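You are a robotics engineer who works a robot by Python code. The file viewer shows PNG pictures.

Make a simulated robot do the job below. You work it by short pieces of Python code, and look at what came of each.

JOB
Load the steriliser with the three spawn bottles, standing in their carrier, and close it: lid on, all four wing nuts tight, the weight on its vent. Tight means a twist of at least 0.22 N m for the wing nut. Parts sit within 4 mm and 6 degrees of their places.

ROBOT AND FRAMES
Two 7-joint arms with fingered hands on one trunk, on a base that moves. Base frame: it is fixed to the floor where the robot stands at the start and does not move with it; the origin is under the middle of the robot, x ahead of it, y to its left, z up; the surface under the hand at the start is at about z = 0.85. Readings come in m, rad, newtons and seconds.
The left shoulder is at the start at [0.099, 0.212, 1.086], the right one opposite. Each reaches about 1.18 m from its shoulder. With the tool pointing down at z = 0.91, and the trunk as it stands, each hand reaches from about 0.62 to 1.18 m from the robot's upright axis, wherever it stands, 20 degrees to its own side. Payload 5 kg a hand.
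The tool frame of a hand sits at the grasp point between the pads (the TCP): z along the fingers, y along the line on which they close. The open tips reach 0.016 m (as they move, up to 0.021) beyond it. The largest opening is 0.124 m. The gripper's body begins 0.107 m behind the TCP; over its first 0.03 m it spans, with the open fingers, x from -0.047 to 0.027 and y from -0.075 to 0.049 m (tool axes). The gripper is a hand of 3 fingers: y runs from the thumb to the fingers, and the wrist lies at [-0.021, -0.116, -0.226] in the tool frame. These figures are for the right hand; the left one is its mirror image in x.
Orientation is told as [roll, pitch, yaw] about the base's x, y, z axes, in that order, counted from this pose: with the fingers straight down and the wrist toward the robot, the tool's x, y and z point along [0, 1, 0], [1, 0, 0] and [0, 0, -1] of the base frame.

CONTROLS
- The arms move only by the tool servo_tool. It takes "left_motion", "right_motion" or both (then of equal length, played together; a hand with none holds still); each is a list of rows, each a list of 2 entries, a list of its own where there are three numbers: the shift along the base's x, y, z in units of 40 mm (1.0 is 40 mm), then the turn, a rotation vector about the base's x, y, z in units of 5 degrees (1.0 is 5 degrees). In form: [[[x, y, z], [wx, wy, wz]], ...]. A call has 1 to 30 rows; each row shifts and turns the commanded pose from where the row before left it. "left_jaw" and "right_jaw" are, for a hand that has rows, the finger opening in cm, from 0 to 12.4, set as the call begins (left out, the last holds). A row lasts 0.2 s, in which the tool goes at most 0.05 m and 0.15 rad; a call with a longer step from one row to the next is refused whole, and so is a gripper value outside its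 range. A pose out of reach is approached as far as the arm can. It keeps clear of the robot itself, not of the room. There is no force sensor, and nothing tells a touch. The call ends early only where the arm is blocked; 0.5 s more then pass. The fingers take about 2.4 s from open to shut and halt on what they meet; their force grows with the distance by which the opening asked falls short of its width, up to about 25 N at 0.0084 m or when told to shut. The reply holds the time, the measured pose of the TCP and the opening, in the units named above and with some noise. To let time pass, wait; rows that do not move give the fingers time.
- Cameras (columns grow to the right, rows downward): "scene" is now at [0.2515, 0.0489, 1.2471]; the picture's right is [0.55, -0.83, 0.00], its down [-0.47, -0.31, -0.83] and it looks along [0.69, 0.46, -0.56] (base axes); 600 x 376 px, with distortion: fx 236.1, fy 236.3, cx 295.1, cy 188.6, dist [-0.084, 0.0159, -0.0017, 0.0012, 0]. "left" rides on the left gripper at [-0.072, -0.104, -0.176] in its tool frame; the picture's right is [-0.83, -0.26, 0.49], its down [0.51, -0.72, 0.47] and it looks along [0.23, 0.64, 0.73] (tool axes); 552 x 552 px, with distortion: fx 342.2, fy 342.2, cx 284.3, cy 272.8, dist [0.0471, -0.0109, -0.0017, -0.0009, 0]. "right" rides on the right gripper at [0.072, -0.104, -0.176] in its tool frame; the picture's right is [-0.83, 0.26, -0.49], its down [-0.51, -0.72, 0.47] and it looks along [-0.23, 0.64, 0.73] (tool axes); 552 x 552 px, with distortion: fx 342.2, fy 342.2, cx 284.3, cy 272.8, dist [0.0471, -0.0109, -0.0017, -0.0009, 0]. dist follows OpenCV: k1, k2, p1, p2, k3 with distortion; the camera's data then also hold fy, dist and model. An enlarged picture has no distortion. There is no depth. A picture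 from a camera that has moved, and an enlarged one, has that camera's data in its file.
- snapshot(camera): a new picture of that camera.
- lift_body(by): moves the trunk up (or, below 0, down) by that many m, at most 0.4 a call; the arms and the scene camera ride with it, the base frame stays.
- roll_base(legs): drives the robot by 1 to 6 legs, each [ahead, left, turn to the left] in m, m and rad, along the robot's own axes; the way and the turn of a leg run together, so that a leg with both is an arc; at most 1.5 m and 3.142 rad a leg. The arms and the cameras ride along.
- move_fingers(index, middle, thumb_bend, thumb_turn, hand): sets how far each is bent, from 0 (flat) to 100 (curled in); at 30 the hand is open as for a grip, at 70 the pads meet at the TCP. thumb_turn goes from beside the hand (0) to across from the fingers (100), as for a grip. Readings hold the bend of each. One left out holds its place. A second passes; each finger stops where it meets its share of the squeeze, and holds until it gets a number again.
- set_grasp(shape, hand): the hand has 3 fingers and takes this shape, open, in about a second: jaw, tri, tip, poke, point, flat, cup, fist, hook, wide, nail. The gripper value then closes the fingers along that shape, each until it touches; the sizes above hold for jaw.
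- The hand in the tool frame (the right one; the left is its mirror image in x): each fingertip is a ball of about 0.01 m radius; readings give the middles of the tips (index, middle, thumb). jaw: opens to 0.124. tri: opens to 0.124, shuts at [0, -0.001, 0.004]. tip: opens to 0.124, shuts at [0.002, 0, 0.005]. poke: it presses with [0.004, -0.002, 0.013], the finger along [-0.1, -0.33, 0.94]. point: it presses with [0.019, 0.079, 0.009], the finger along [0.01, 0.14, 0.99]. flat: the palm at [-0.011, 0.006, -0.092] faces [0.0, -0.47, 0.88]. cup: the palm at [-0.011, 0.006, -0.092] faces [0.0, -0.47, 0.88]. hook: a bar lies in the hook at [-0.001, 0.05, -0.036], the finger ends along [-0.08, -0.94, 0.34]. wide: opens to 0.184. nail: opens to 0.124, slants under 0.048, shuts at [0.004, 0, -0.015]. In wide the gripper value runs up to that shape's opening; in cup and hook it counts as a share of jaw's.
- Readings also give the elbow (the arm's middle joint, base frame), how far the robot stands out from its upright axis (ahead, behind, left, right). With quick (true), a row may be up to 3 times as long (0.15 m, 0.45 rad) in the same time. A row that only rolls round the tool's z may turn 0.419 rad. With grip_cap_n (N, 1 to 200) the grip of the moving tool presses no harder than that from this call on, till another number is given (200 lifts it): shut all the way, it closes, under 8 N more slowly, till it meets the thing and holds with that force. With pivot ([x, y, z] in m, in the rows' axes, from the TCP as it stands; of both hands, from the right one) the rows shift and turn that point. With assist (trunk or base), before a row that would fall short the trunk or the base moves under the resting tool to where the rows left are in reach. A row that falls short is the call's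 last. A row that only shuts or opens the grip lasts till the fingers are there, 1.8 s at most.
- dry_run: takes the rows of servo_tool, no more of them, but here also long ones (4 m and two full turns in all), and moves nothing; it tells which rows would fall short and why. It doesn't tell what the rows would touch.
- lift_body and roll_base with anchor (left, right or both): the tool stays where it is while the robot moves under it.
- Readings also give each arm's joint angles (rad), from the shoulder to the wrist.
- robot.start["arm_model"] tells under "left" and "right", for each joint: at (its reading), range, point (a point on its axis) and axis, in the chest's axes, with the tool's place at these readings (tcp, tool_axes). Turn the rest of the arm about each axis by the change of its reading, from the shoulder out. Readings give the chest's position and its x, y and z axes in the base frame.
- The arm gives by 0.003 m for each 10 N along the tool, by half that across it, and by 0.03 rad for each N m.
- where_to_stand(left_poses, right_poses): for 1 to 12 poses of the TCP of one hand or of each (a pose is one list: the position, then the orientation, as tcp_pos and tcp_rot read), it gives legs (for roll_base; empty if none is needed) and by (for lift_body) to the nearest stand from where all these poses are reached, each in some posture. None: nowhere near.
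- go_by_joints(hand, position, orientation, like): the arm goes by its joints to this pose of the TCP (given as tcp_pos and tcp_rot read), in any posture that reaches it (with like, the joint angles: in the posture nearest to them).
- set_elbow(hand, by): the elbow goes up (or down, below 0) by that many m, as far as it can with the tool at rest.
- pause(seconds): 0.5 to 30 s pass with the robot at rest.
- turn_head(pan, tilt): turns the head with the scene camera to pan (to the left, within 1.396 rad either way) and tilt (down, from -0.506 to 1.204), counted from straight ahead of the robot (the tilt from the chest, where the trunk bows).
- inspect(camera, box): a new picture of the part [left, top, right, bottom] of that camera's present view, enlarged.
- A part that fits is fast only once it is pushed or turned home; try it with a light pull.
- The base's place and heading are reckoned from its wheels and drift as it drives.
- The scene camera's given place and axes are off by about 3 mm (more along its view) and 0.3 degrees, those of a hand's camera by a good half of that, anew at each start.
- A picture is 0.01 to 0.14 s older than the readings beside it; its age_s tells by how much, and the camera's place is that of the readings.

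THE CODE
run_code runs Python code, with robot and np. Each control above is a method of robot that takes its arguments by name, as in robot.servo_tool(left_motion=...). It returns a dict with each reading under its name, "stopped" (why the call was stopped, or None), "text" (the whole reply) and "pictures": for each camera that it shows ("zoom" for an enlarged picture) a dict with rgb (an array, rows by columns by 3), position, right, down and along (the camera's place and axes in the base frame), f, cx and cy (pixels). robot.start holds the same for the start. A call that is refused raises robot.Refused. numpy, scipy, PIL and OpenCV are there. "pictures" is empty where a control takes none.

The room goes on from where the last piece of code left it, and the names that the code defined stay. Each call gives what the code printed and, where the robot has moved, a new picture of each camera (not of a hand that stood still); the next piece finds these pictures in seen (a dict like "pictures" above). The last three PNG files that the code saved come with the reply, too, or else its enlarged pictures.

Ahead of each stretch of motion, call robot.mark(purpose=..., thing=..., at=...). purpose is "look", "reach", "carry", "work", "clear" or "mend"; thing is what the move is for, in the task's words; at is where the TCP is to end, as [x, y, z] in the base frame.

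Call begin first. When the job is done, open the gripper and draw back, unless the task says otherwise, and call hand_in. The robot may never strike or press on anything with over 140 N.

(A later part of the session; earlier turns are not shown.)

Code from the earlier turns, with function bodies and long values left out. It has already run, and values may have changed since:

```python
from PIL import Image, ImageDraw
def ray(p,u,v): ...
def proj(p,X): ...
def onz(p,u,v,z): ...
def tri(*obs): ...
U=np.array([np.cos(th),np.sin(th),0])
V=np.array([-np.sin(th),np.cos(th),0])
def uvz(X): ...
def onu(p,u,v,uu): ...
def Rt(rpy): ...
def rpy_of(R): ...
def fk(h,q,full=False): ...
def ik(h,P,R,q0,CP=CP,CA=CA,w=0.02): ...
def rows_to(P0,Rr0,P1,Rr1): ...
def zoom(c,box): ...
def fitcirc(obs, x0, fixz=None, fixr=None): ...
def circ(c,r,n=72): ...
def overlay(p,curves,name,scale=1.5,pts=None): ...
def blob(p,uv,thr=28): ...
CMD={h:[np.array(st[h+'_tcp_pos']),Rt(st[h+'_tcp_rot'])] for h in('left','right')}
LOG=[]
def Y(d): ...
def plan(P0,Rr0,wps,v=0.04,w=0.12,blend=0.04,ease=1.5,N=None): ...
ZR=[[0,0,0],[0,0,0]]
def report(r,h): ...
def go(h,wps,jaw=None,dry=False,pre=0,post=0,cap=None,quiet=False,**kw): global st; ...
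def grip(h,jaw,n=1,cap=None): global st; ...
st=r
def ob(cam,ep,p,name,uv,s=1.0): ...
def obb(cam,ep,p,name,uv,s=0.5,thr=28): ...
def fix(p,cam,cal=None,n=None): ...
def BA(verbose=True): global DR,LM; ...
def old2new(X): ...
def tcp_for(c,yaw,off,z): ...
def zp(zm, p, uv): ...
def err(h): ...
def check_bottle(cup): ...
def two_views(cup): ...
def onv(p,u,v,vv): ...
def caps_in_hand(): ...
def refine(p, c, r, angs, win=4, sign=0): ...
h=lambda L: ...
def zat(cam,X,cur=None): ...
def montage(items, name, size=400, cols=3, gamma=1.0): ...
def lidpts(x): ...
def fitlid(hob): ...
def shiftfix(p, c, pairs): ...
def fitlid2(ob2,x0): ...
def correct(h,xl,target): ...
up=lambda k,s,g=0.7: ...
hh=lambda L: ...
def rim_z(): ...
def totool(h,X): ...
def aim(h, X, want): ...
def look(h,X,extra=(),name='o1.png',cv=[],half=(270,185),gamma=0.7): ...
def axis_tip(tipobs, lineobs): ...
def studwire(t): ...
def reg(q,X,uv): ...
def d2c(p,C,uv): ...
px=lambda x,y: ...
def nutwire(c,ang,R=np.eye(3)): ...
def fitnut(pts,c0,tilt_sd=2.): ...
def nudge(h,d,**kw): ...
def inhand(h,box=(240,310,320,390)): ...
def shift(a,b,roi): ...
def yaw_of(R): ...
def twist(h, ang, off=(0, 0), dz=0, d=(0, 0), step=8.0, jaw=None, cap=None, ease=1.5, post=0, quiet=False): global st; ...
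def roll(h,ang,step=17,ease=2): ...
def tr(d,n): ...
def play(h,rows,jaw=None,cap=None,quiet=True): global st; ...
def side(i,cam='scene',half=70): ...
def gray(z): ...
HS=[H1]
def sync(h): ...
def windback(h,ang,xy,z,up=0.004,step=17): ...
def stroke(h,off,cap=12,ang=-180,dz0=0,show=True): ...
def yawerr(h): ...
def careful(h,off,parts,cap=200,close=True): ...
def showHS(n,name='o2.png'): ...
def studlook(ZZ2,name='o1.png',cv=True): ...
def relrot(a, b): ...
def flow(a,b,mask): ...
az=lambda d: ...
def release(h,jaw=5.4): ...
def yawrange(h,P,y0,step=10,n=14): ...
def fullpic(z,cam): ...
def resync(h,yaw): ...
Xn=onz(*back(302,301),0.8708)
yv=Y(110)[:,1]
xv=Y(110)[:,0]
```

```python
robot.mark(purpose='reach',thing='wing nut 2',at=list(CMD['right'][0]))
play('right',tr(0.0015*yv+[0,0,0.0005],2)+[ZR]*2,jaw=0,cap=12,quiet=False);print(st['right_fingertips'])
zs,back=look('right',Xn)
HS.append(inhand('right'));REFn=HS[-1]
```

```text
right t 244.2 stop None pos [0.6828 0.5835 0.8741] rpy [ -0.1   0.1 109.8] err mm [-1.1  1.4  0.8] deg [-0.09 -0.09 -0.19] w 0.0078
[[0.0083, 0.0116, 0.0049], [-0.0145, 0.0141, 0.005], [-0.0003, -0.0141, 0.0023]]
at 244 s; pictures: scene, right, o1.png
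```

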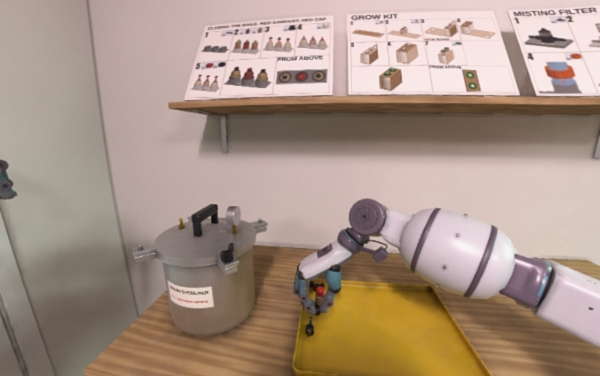

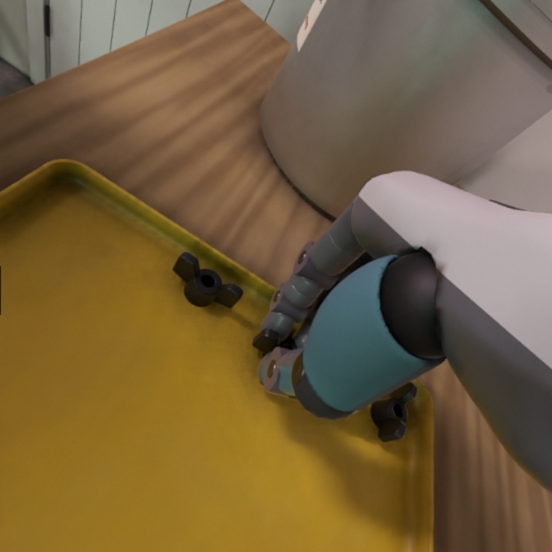

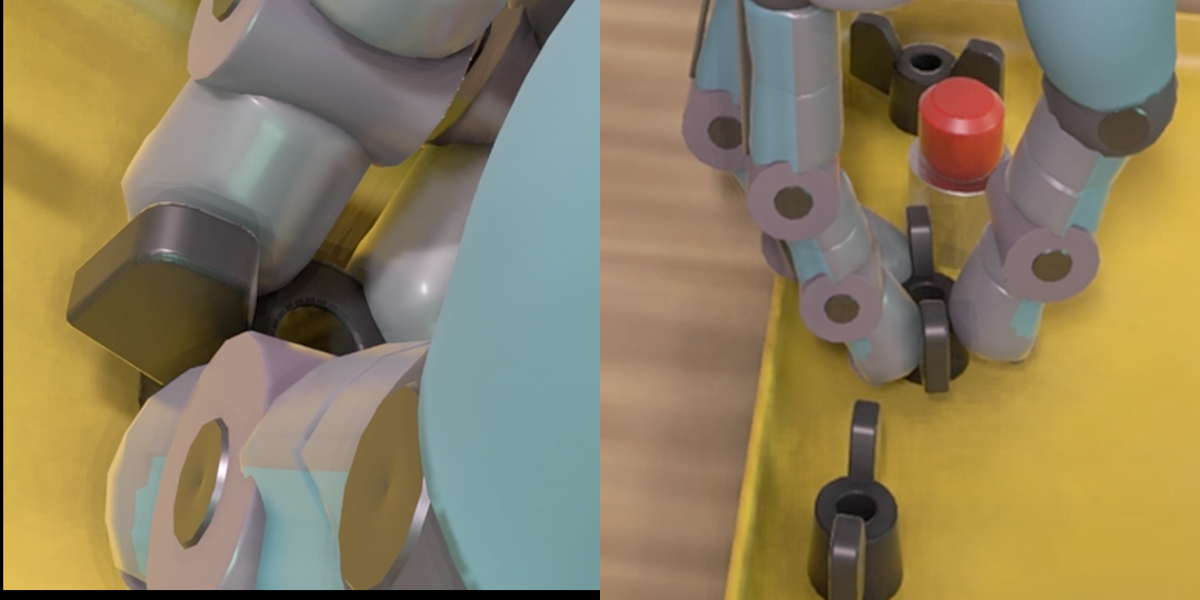

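```python
resync('right',0);p0=CMD['right'][0].copy()
hov=0.78*U+0.44*V+[0,0,1.155]
robot.mark(purpose='carry',thing='wing nut 2 onto its stud',at=[0.668,0.961,1.078])
r=go('right',[(p0+[0,0,0.04],110),(hov,80)],v=0.04,ease=2.5,blend=0.03);print(r['right_fingertips'])
r=robot.roll_base(legs=[[0.03,0.13,0.0]],anchor='left');st=r;LOG.append(r);print(r['text'])
resync('right',0);resync('left',0)
ZZ2=[('scene',0),('scene',1),('scene',2),('left',0),('left',1)]
STUD=np.array([[0.4750,0.9070,1.064],[0.668,0.9612,1.064],[0.7242,0.7679,1.064],[0.5292,0.7135,1.064]])
raw,back=studlook(ZZ2)
```

```text
right t 246.7 stop None pos [0.6185 0.6466 1.1572] rpy [ 0.1 -0.1 80.1] err mm [-2.2  1.   2.2] deg [0.13 0.09 0.1 ] w 0.0078
[[0.0083, 0.0116, 0.0049], [-0.0145, 0.0141, 0.005], [-0.0003, -0.0141, 0.0023]]
clock: 250.3
left_tcp_pos: [0.267, 1.0678, 1.188]
left_tcp_rot: [0.001, 0.0, 0.287]
left_gripper_width: 0.1236
left_shape: jaw
left_bend: [30.0, 30.0, 30.0, 97.0]
left_fingertips: [[-0.0089, 0.0705, 0.0039], [0.016, 0.0706, 0.0047], [0.0003, -0.0711, 0.0025]]
left_joint angles: [0.695, 1.499, 0.873, 2.131, 1.677, -1.848, 0.527]
left_elbow: [-0.1241, 1.1648, 1.0819]
right_tcp_pos: [0.6106, 0.7778, 1.1571]
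right_tcp_rot: [0.001, 0.0, 1.404]
right_gripper_width: 0.0079
right_shape: jaw
right_bend: [70.0, 68.0, 68.0, 100.0]
right_fingertips: [[0.0083, 0.0116, 0.0049], [-0.0165, 0.0139, 0.0043], [-0.0003, -0.0141, 0.0023]]
right_joint angles: [2.463, 0.433, -1.29, 1.609, 1.752, -1.302, 0.143]
right_elbow: [0.5698, 0.252, 1.2145]
trunk travel left (down, up): [-0.276, 0.287]
robot x, y, heading: [-0.0437, 0.4701, 0.291]
stands out: [0.772, 0.297, 0.771, 0.468]
chest position: [0.0342, 0.4913, 1.0995]
chest axes: [[0.775, 0.2294, -0.5889], [-0.2839, 0.9588, -0.0001], [0.5646, 0.1673, 0.8082]]
head pan, tilt: [0.148, 0.222]
at 250 s; pictures: scene, right, o1.png
```

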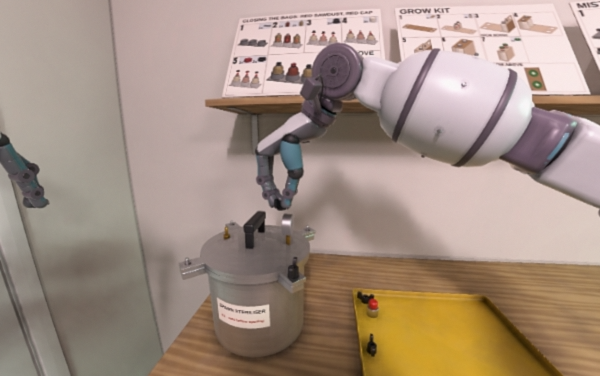

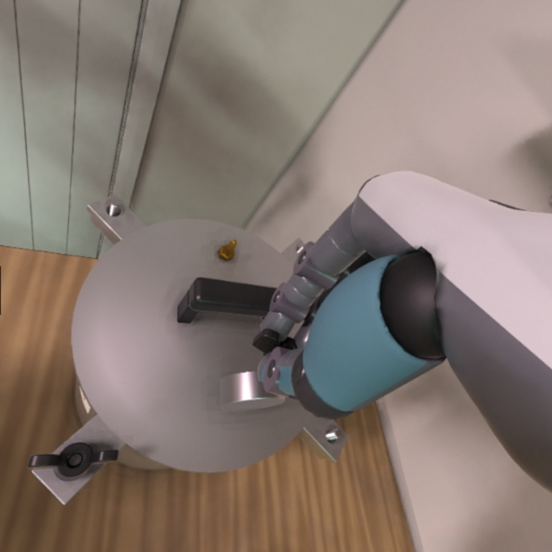

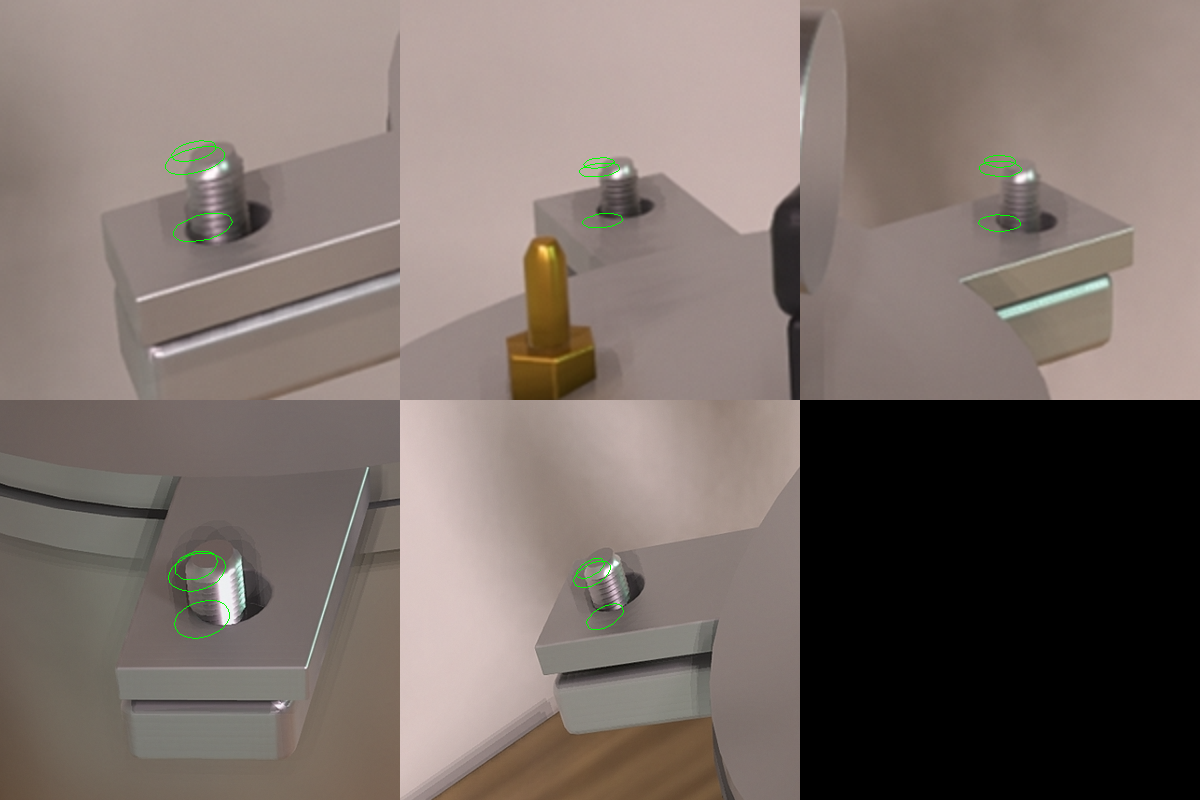

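```python
a=tri(back(216,151),back(214,551));b=tri(back(618,161),back(601,556));c=onz(*back(1019,164),1.0645);print(a,b,c)
dd=((a[0]-STUD[0])+(b[0]-STUD[1]))/2;dd[2]=0;print(dd)
STUD=np.array([a[0],b[0],c,STUD[3]+dd]);STUD[:,2]=1.0645
DRIFT2=dd
for i in (1,0,2): print(i,yawrange('right',STUD[i]+[0,0,0.012],55))
t=tcp_for(STUD[1],85,(-0.003,0.001),1.094)
p0=CMD['right'][0].copy()
wp=[(0.86*U+0.70*V+[0,0,1.142],75),(t-0.012*U+[0,0,0.012],82),(t,85)]
r=go('right',wp,v=0.025,ease=2.5,blend=0.03,post=1);print(r['right_joint angles'])
def look3(X,cams=('right','scene','left'),name='o1.png',cv=[],half={'right':270,'scene':120,'left':150},size=500,gamma=0.7):
    cur={c:robot.snapshot(camera=c)['pictures'][c] for c in cams}
    zs=[fix(zat(c,X,cur[c]),c) for c in cams]
    return zs,montage([(z,X,half[c],cv) for z,c in zip(zs,cams)],name,size,len(cams),gamma)
zs,back=look3(STUD[1]+[0,0,0.010])
```

```text
(array([0.4764, 0.904 , 1.0641]), array([0.1, 0.1])) (array([0.6705, 0.9584, 1.064 ]), array([0., 0.])) [0.7233 0.7637 1.0645]
[ 0.0019 -0.0029  0.    ]
1 [135, -45]
0 [195, -85]
2 [175, -85]
right t 253.2 stop None pos [0.6666 0.9574 1.0934] rpy [-0.2  0.  84.7] err mm [-0.8 -0.2 -0.6] deg [-0.02 -0.23 -0.26] w 0.0079
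[2.372, 0.052, -1.33, 1.101, 1.688, -1.23, -0.113]
at 253 s; pictures: scene, right, o1.png
```

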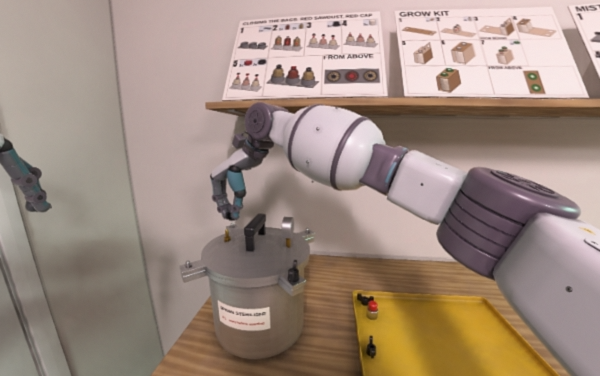

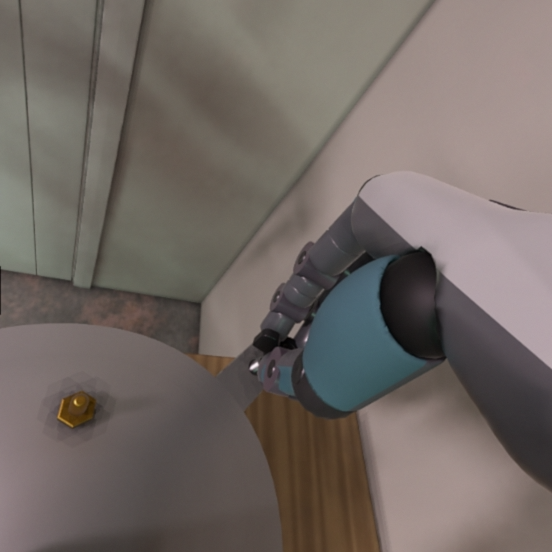

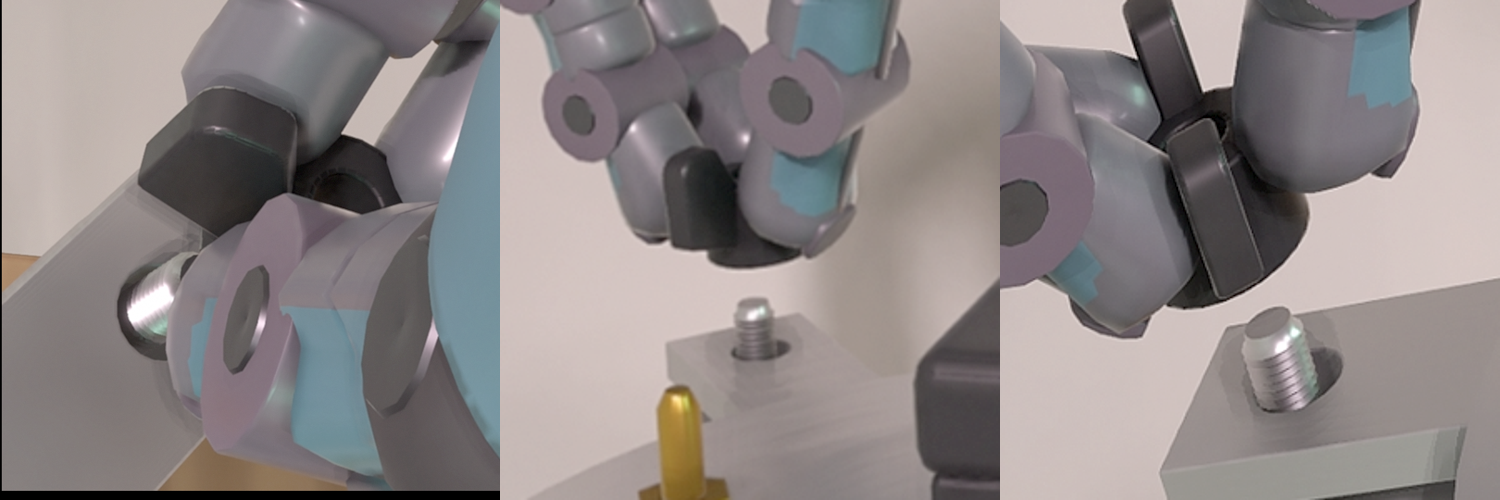

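```python
px=lambda x,y:np.array(back(x,y)[1:])
T=STUD[1].copy()
qs=reg(zs[1],T,px(753,302));ql=reg(zs[2],T,px(1268,323));qr=reg(zs[0],T-[0,0,0.010],px(150,306))
pts=[(qs,'bot',px(*u)) for u in [(708,262),(730,267),(760,267),(790,261),(801,254)]]+[(ql,'bot',px(*u)) for u in [(1168,301),(1190,308),(1265,280),(1295,248),(1308,215)]]+[(ql,'top',px(*u)) for u in [(1153,135),(1175,108),(1228,88)]]+[(qr,'top',px(*u)) for u in [(345,135),(382,158),(398,195)]]+[(qr,'bore',px(*u)) for u in [(345,174),(372,197),(317,188)]]
top,Rn,bot=fitnut(pts,T+[0,0,0.027],tilt_sd=4);print('bottom - tip',(bot-T)*1000,'in tool',totool('right',top))
_=montage([(z,STUD[1]+[0,0,0.01],hf,nutwire(top,-5,Rn)+studwire(T)) for z,hf in zip((qr,qs,ql),(270,120,150))],'o1.png',500,3,0.7)
```

```text
nut top [0.6765 0.9615 1.089 ] tilt [-4.9  0.7] res [ 2.6  0.6  2.   2.2 -0.9 -4.5 -1.   3.1  1.9  0.2 -5.3  1.   1.8  3.9  4.  -0.5  2.6  3.1 -2.5 -1.2  0.2]
bottom - tip [5.8154 1.7044 8.5595] in tool [-0.0094  0.005   0.0044]
at 253 s; pictures: o1.png
```

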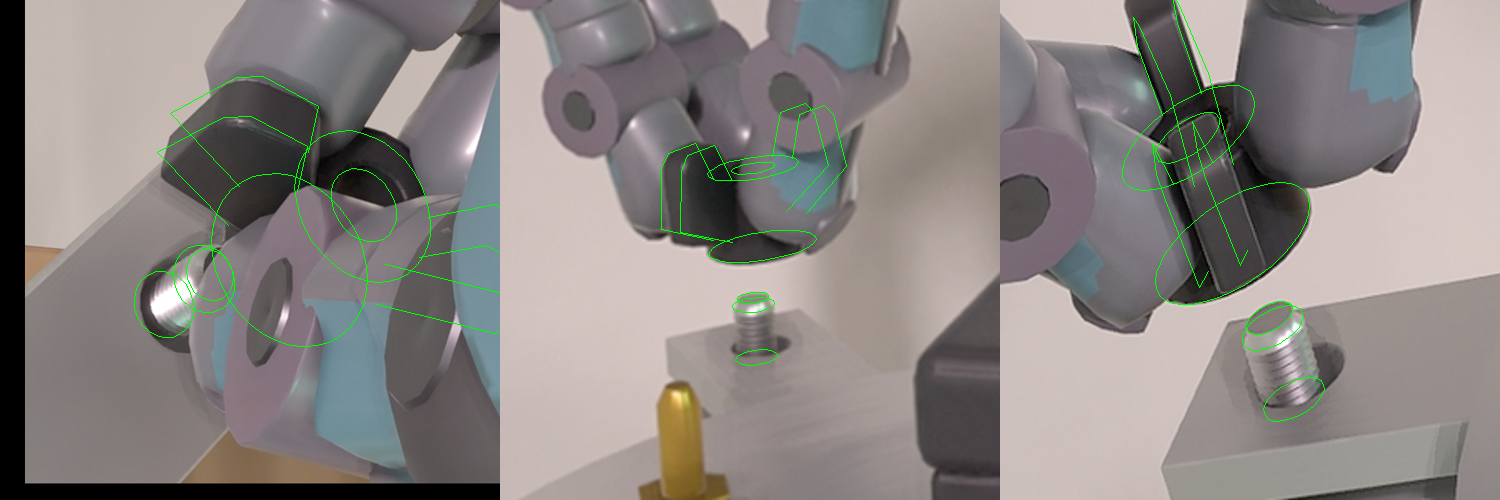

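```python
zs,back=look3(STUD[1]+[0,0,0.010],name='o2.png')
def up(z,X,half,name,size=900,g=0.55,cv=[]): return montage([(z,X,half,cv)],name,size,1,g)
print('hole',tri(back(760,350),back(1297,378),back(163,313)),tri(back(760,350),back(1297,378)))
print('tip',tri(back(753,302),back(1268,323)))
for z in (1.053,1.055): print('hand cam hole',onz(*back(163,313),z),totool('right',onz(*back(163,313),z)))
P=st['right_tcp_pos']
for dz in (0.002,0.004,0.006): print('hand cam nut',totool('right',onz(*back(340,207),P[2]-dz)))
bR=up(zs[0],STUD[1]+[0,0,0.012],220,'o1.png');bL=up(zs[2],STUD[1]+[0,0,0.012],125,'o2.png');bS=up(zs[1],STUD[1]+[0,0,0.012],75,'o3.png')
```

```text
hole (array([0.6699, 0.9569, 1.0545]), array([0.2, 0.6, 0.5])) (array([0.6703, 0.9573, 1.0544]), array([0.3, 0.3]))
tip (array([0.6707, 0.9587, 1.0638]), array([0., 0.]))
hand cam hole [0.6703 0.957  1.053 ] [-0.0036 -0.0001  0.0404]
hand cam hole [0.6695 0.9561 1.055 ] [-0.0029 -0.001   0.0384]
hand cam nut [-0.0057  0.0019  0.002 ]
hand cam nut [-0.0065  0.003   0.004 ]
hand cam nut [-0.0073  0.0042  0.006 ]
at 253 s; pictures: o1.png, o2.png, o3.png
```

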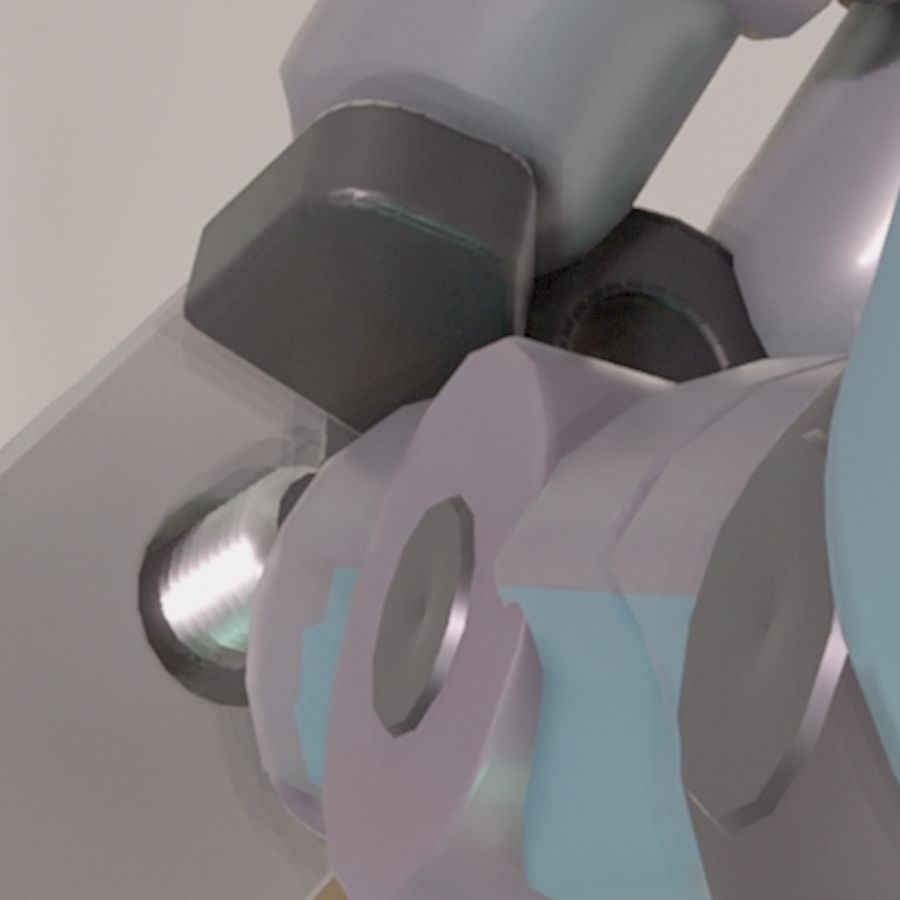

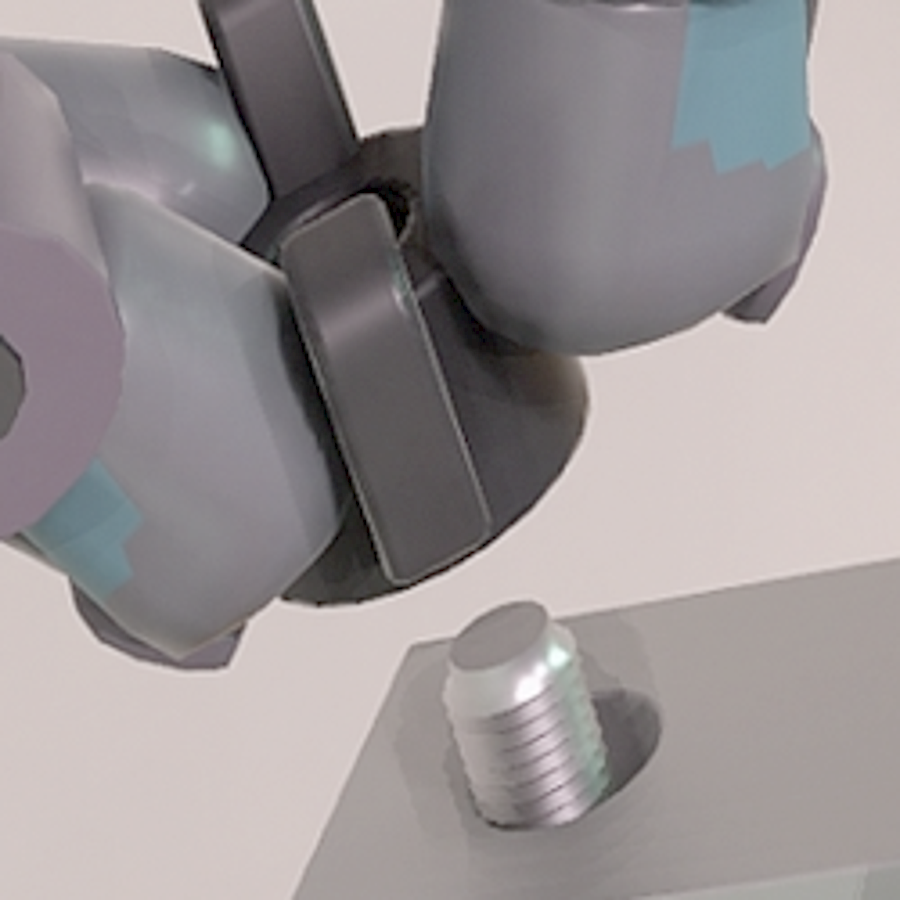

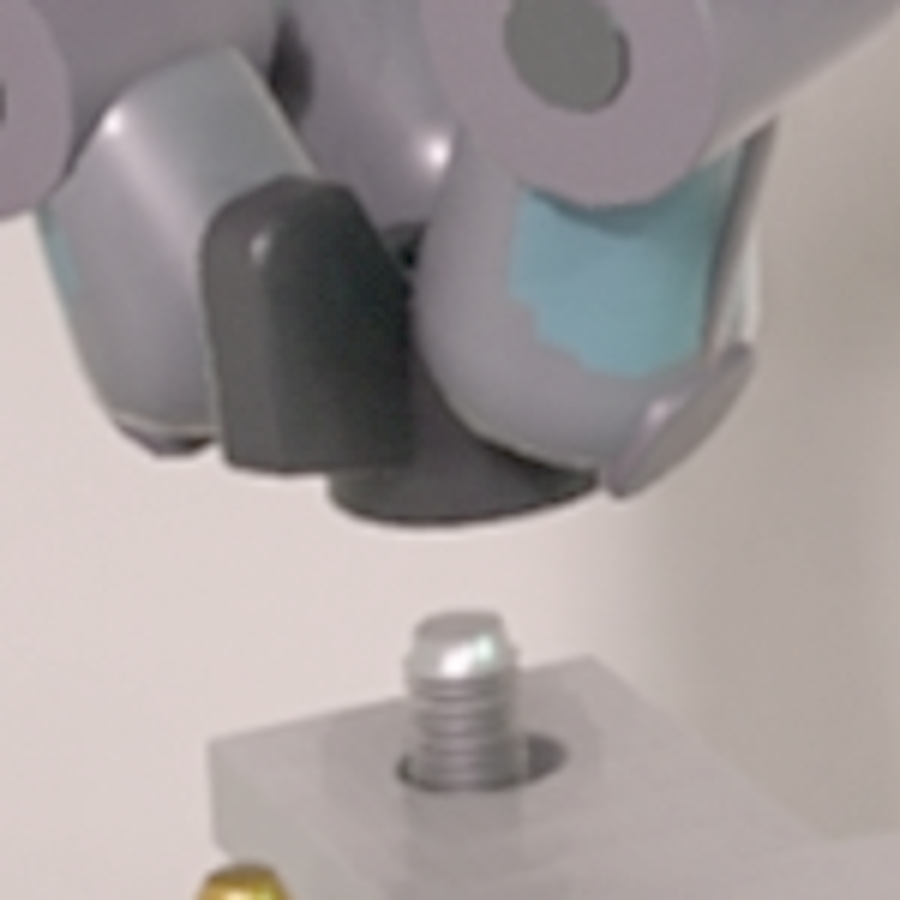

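```python
pR=lambda *u:np.array(bR(*u)[1:]);pL=lambda *u:np.array(bL(*u)[1:]);pS=lambda *u:np.array(bS(*u)[1:])
Hh=tri(bS(482,762),bL(570,760),bR(243,600))[0];print(Hh)
qs=reg(zs[1],Hh,pS(482,762));ql=reg(zs[2],Hh,pL(570,760));qr=reg(zs[0],Hh,pR(243,600))
T,e=tri((qs,*pS(459,626)),(ql,*pL(499,637)));print('tip',T,e)
pts=[(qs,'bot',pS(*u)) for u in [(328,492),(360,518),(430,528),(520,517),(580,500)]]+[(ql,'bot',pL(*u)) for u in [(285,599),(350,603),(500,533),(565,462),(589,405)]]+[(ql,'top',pL(*u)) for u in [(247,240),(365,138),(420,128),(432,284)]]+[(ql,'bore',pL(*u)) for u in [(408,215)]]+[(qr,'top',pR(*u)) for u in [(640,208),(690,228),(730,256)]]+[(qr,'bore',pR(*u)) for u in [(575,335),(630,293),(690,318),(718,365)]]
top,Rn,bot=fitnut(pts,T+[0.003,0,0.027],tilt_sd=4);print('bottom - tip',(bot-T)*1000,'in tool',totool('right',top))
_=montage([(z,STUD[1]+[0,0,0.01],hf,nutwire(top,-2,Rn)+studwire(T)) for z,hf in zip((qr,qs,ql),(270,120,150))],'o1.png',500,3,0.7)
```

```text
[0.6699 0.9568 1.0544]
tip [0.6707 0.9587 1.0637] [0. 0.]
nut top [0.6748 0.9607 1.0889] tilt [-2.4 -2.3] res [-0.2 -1.5 -0.4 -0.3  0.3  1.1 -0.4 -2.  -2.7 -2.  -5.5  1.4  0.8  1.3 -1.7 -0.2 -0.9 -0.9  1.  -0.6 -1.1 -1.2 -0.6 -0.6]
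bottom - tip [4.7948 1.3324 9.2285] in tool [-0.0079  0.004   0.0045]
at 253 s; pictures: o1.png
```

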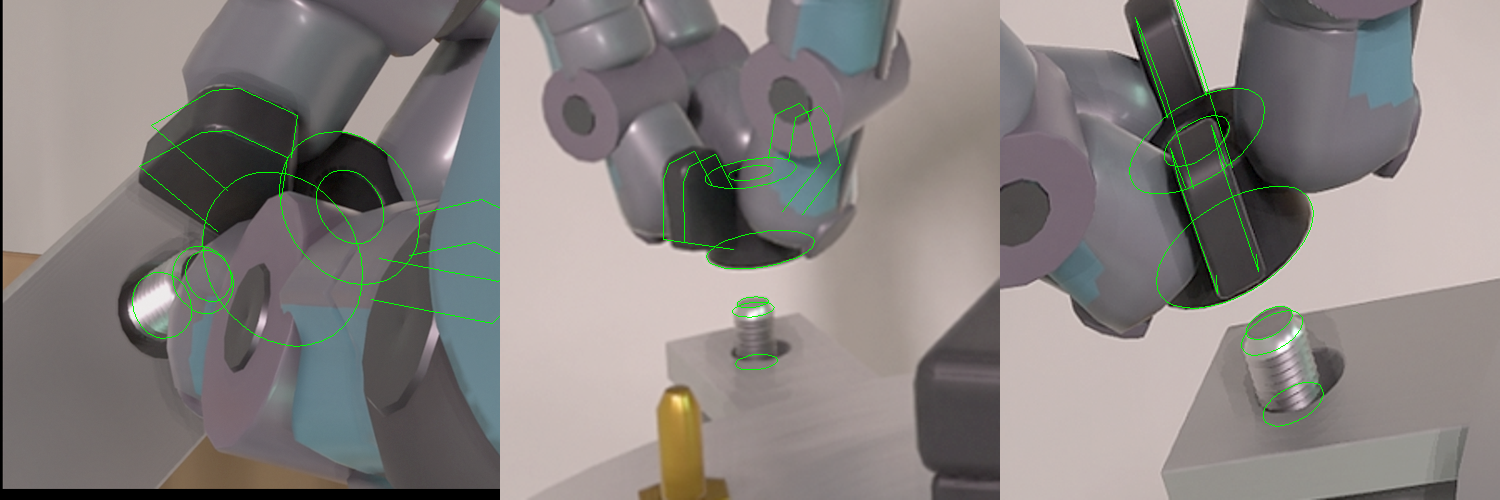

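```python
nudge('right',[-0.0042,-0.0013,-0.006])
zs,back=look3(STUD[1]+[0,0,0.006],name='o2.png')
bR=up(zs[0],STUD[1]+[0,0,0.010],220,'o1.png',700);bL=up(zs[2],STUD[1]+[0,0,0.006],125,'o2.png',700);bS=up(zs[1],STUD[1]+[0,0,0.006],75,'o3.png',700)
```

```text
right t 254.0 stop None pos [0.664  0.9566 1.0886] rpy [-0.1  0.  84.6] err mm [0.8 0.3 0.6] deg [-0.01 -0.11 -0.43] w 0.0079
at 254 s; pictures: scene, right, o1.png, o2.png, o3.png
```

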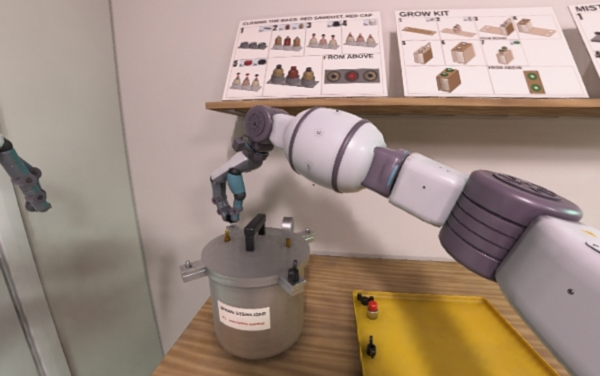

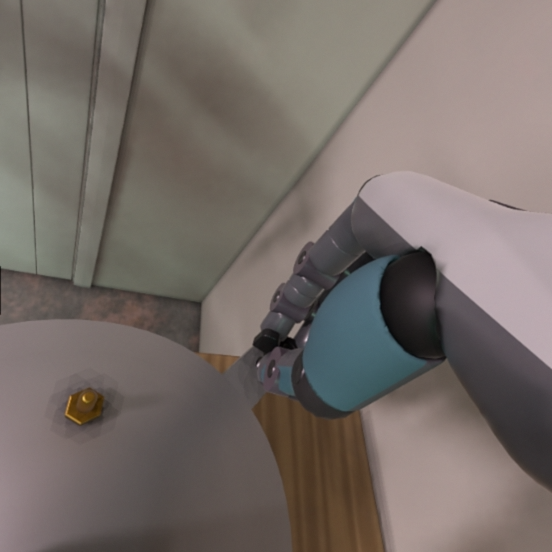

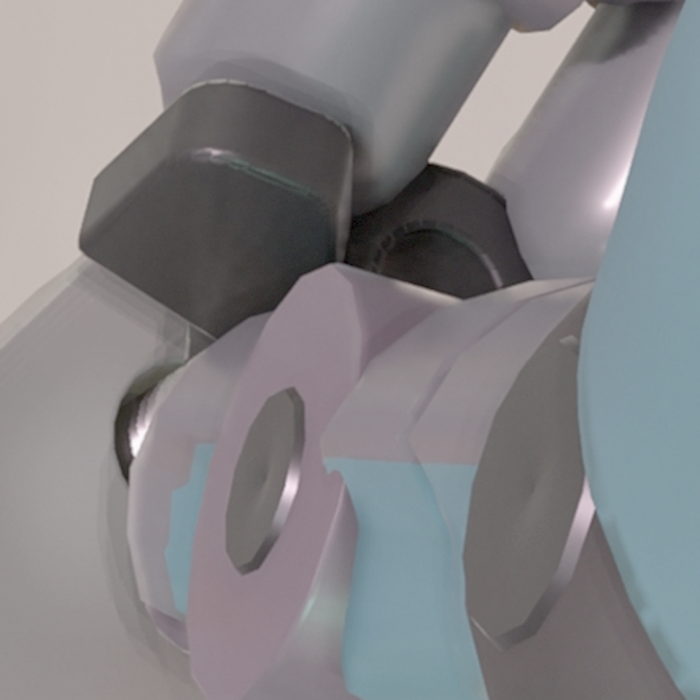

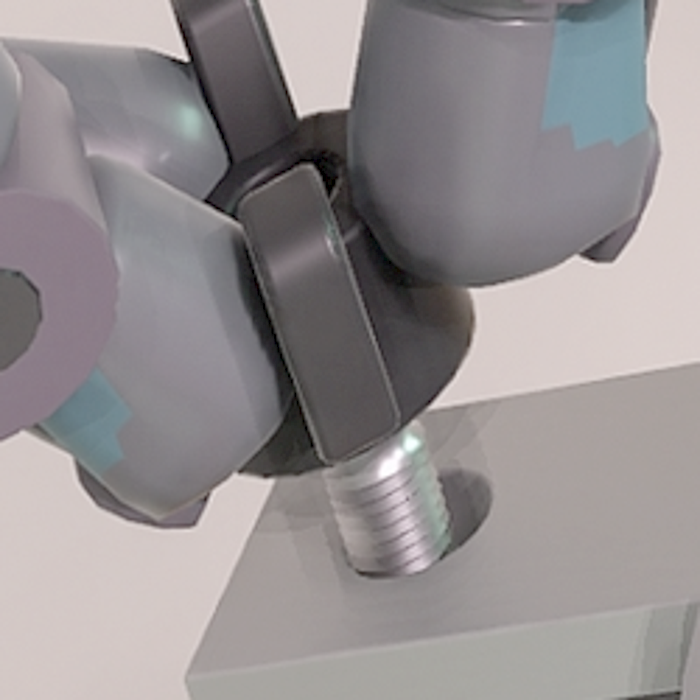

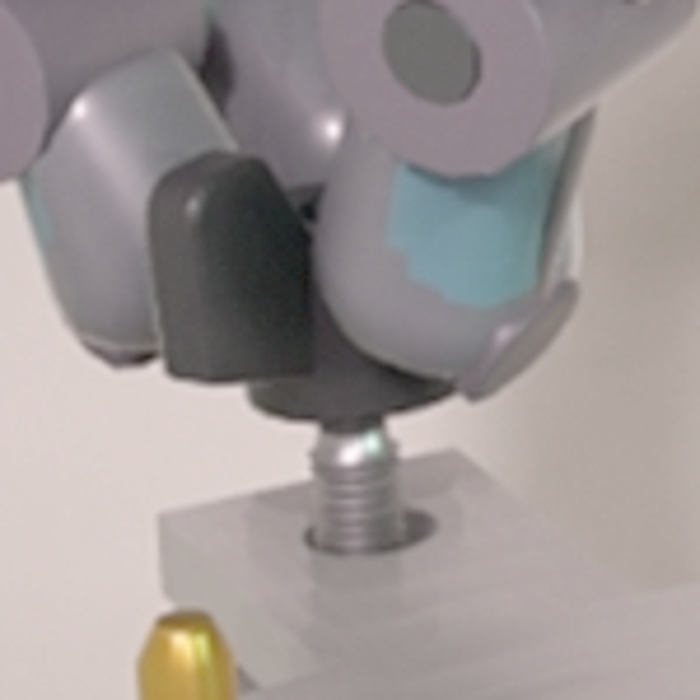

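```python
Hpre=inhand('right')
p=CMD['right'][0].copy()
go('right',[(p+[-0.0006,0,-0.002],None),(p+[-0.0006,0,-0.012],None)],v=0.003,ease=1,post=1,blend=0.001)
HS+= [Hpre,inhand('right')];showHS(2,'o1.png');print(st['right_fingertips'])
zs,back=look3(STUD[1]+[0,0,0.0],cams=('scene','left'),name='o2.png',size=600)
```

```text
right t 255.5 stop None pos [0.6624 0.9559 1.0776] rpy [ 0.2  0.  85.1] err mm [-0.2 -0.4  1.6] deg [0.02 0.23 0.08] w 0.0075
[[0.0088, 0.0109, 0.0042], [-0.0153, 0.0124, 0.0033], [0.0012, -0.0146, 0.0038]]
at 256 s; pictures: scene, right, o1.png, o2.png
```

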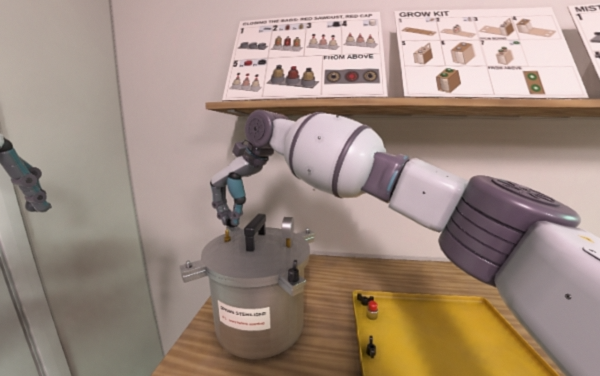

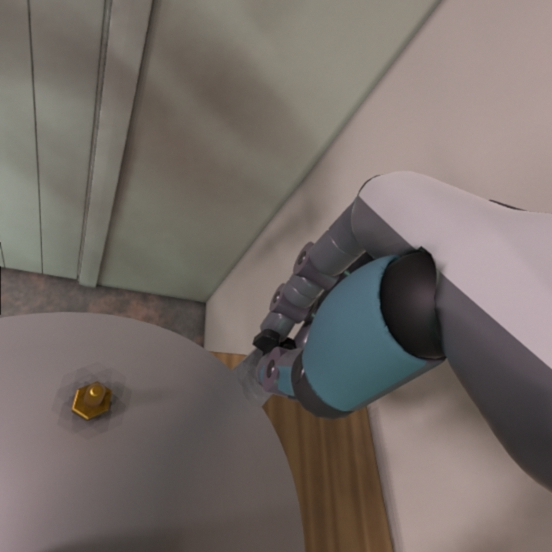

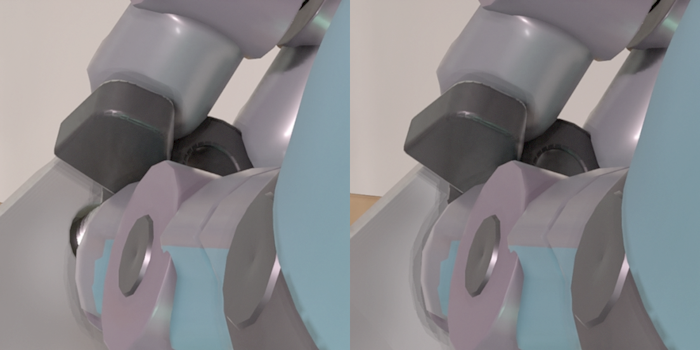

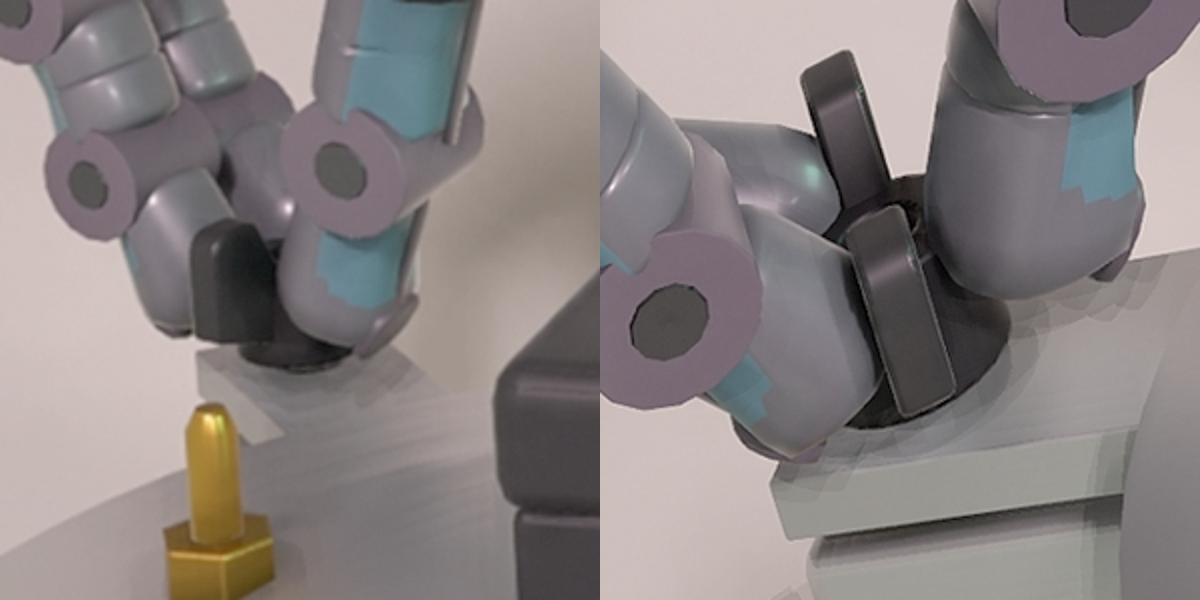

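```python
robot.mark(purpose='work',thing='wing nut 2',at=list(CMD['right'][0]))
play('right',tr([0,0,-0.001],1))
twist('right',-120,off=(-0.0052,0.0015),dz=-0.001,step=8.4)
HS.append(inhand('right'));showHS(2,'o1.png')
zs,back=look3(STUD[1]+[0,0,0.0],cams=('scene','left'),name='o2.png',size=600)
```

```text
right t 259.4 stop None pos [0.6691 0.9625 1.0765] rpy [  0.2   0.  -35.1] err mm [-0.5 -0.   2.5] deg [ 0.19 -0.13 -0.12] w 0.0091
   tips [[0.0093, 0.0088, 0.0038], [-0.015, 0.0135, 0.005], [-0.0001, -0.0151, 0.0032]]
at 259 s; pictures: scene, right, o1.png, o2.png
```

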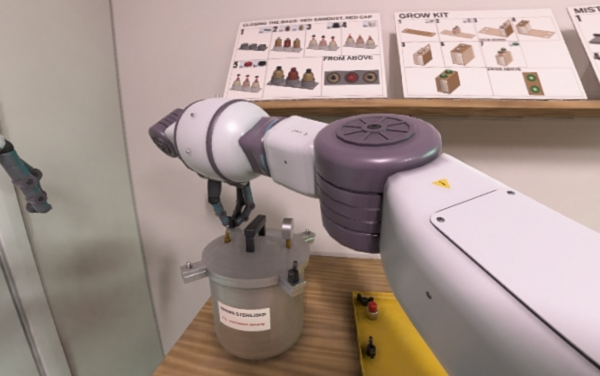

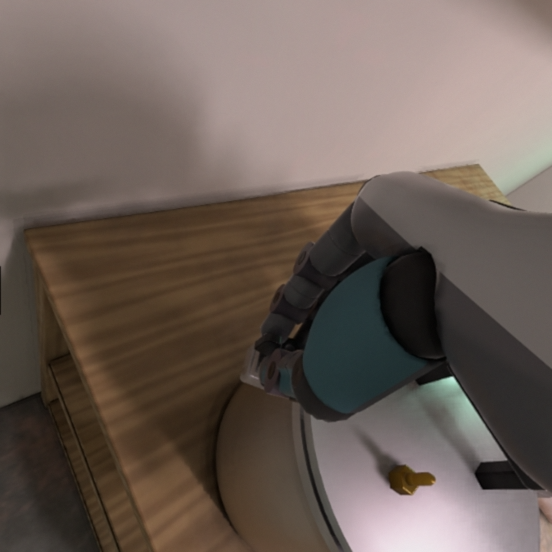

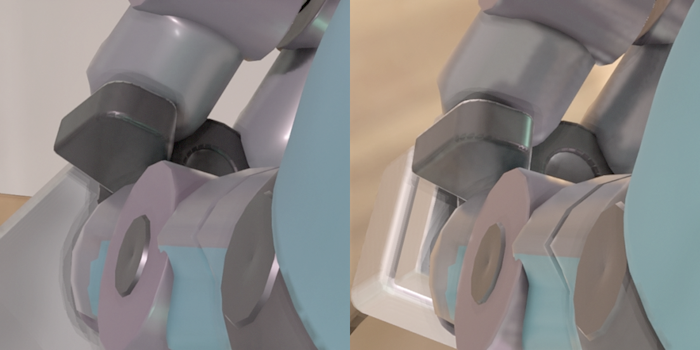

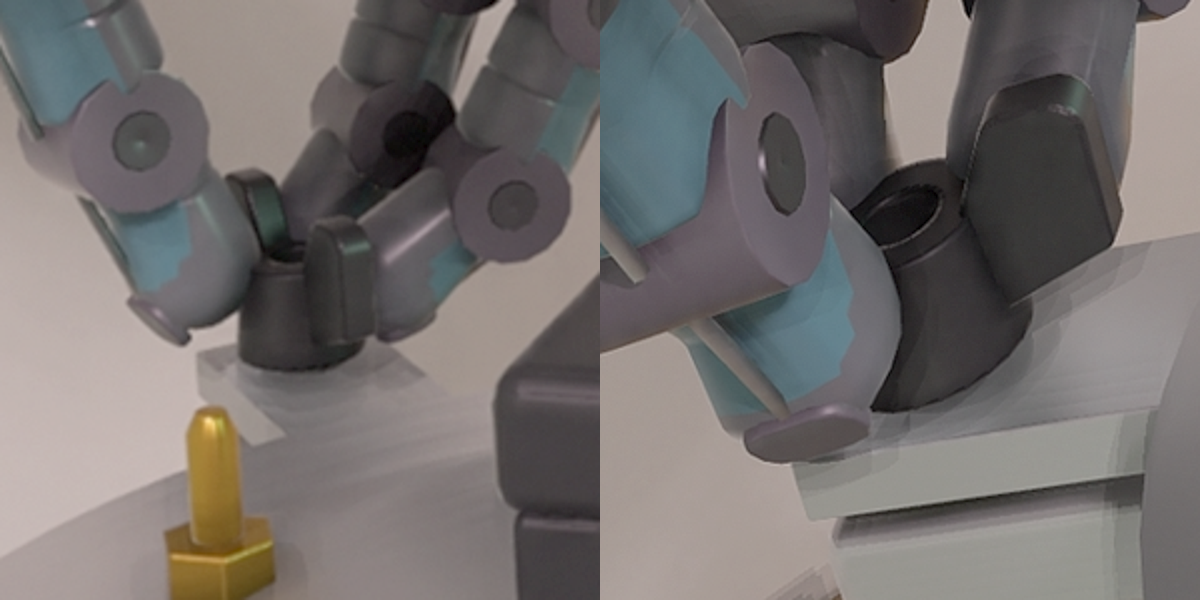

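```python
play('right',[ZR],jaw=3.6)
resync('right',0);p=CMD['right'][0].copy()
go('right',[(p+[0,0,0.036],-30),(np.array([STUD[1][0],STUD[1][1],1.115]),40)],v=0.02,w=0.14,blend=0.01)
r=robot.set_grasp(shape='poke',hand='right');st=r;LOG.append(r);print(r['right_fingertips'],r['right_bend'],r['right_tcp_pos'],r['right_tcp_rot'])
zs,back=look3(STUD[1]+[0,0,0.01],name='o1.png')
zl=zoom('left',[340,0,500,160]);zs_=zoom('scene',[170,140,290,250])
Image.fromarray(np.vstack([np.pad(zl['rgb'],((0,0),(0,48),(0,0))),zs_['rgb']])).save('o2.png')
```

```text
right t 263.9 stop None pos [0.6712 0.9592 1.1153] rpy [-0.2 -0.3 40.3] err mm [0.7 0.8 0.3] deg [ 0.05 -0.33  0.34] w 0.0368
[[0.0039, 0.0079, 0.0064], [-0.013, -0.0036, -0.0542], [0.0124, -0.0004, -0.0467]] [68.0, 92.0, 100.0, 95.0] [0.6712, 0.9589, 1.1155] [-0.001, -0.005, 0.702]
at 266 s; pictures: scene, right, o1.png, o2.png
```

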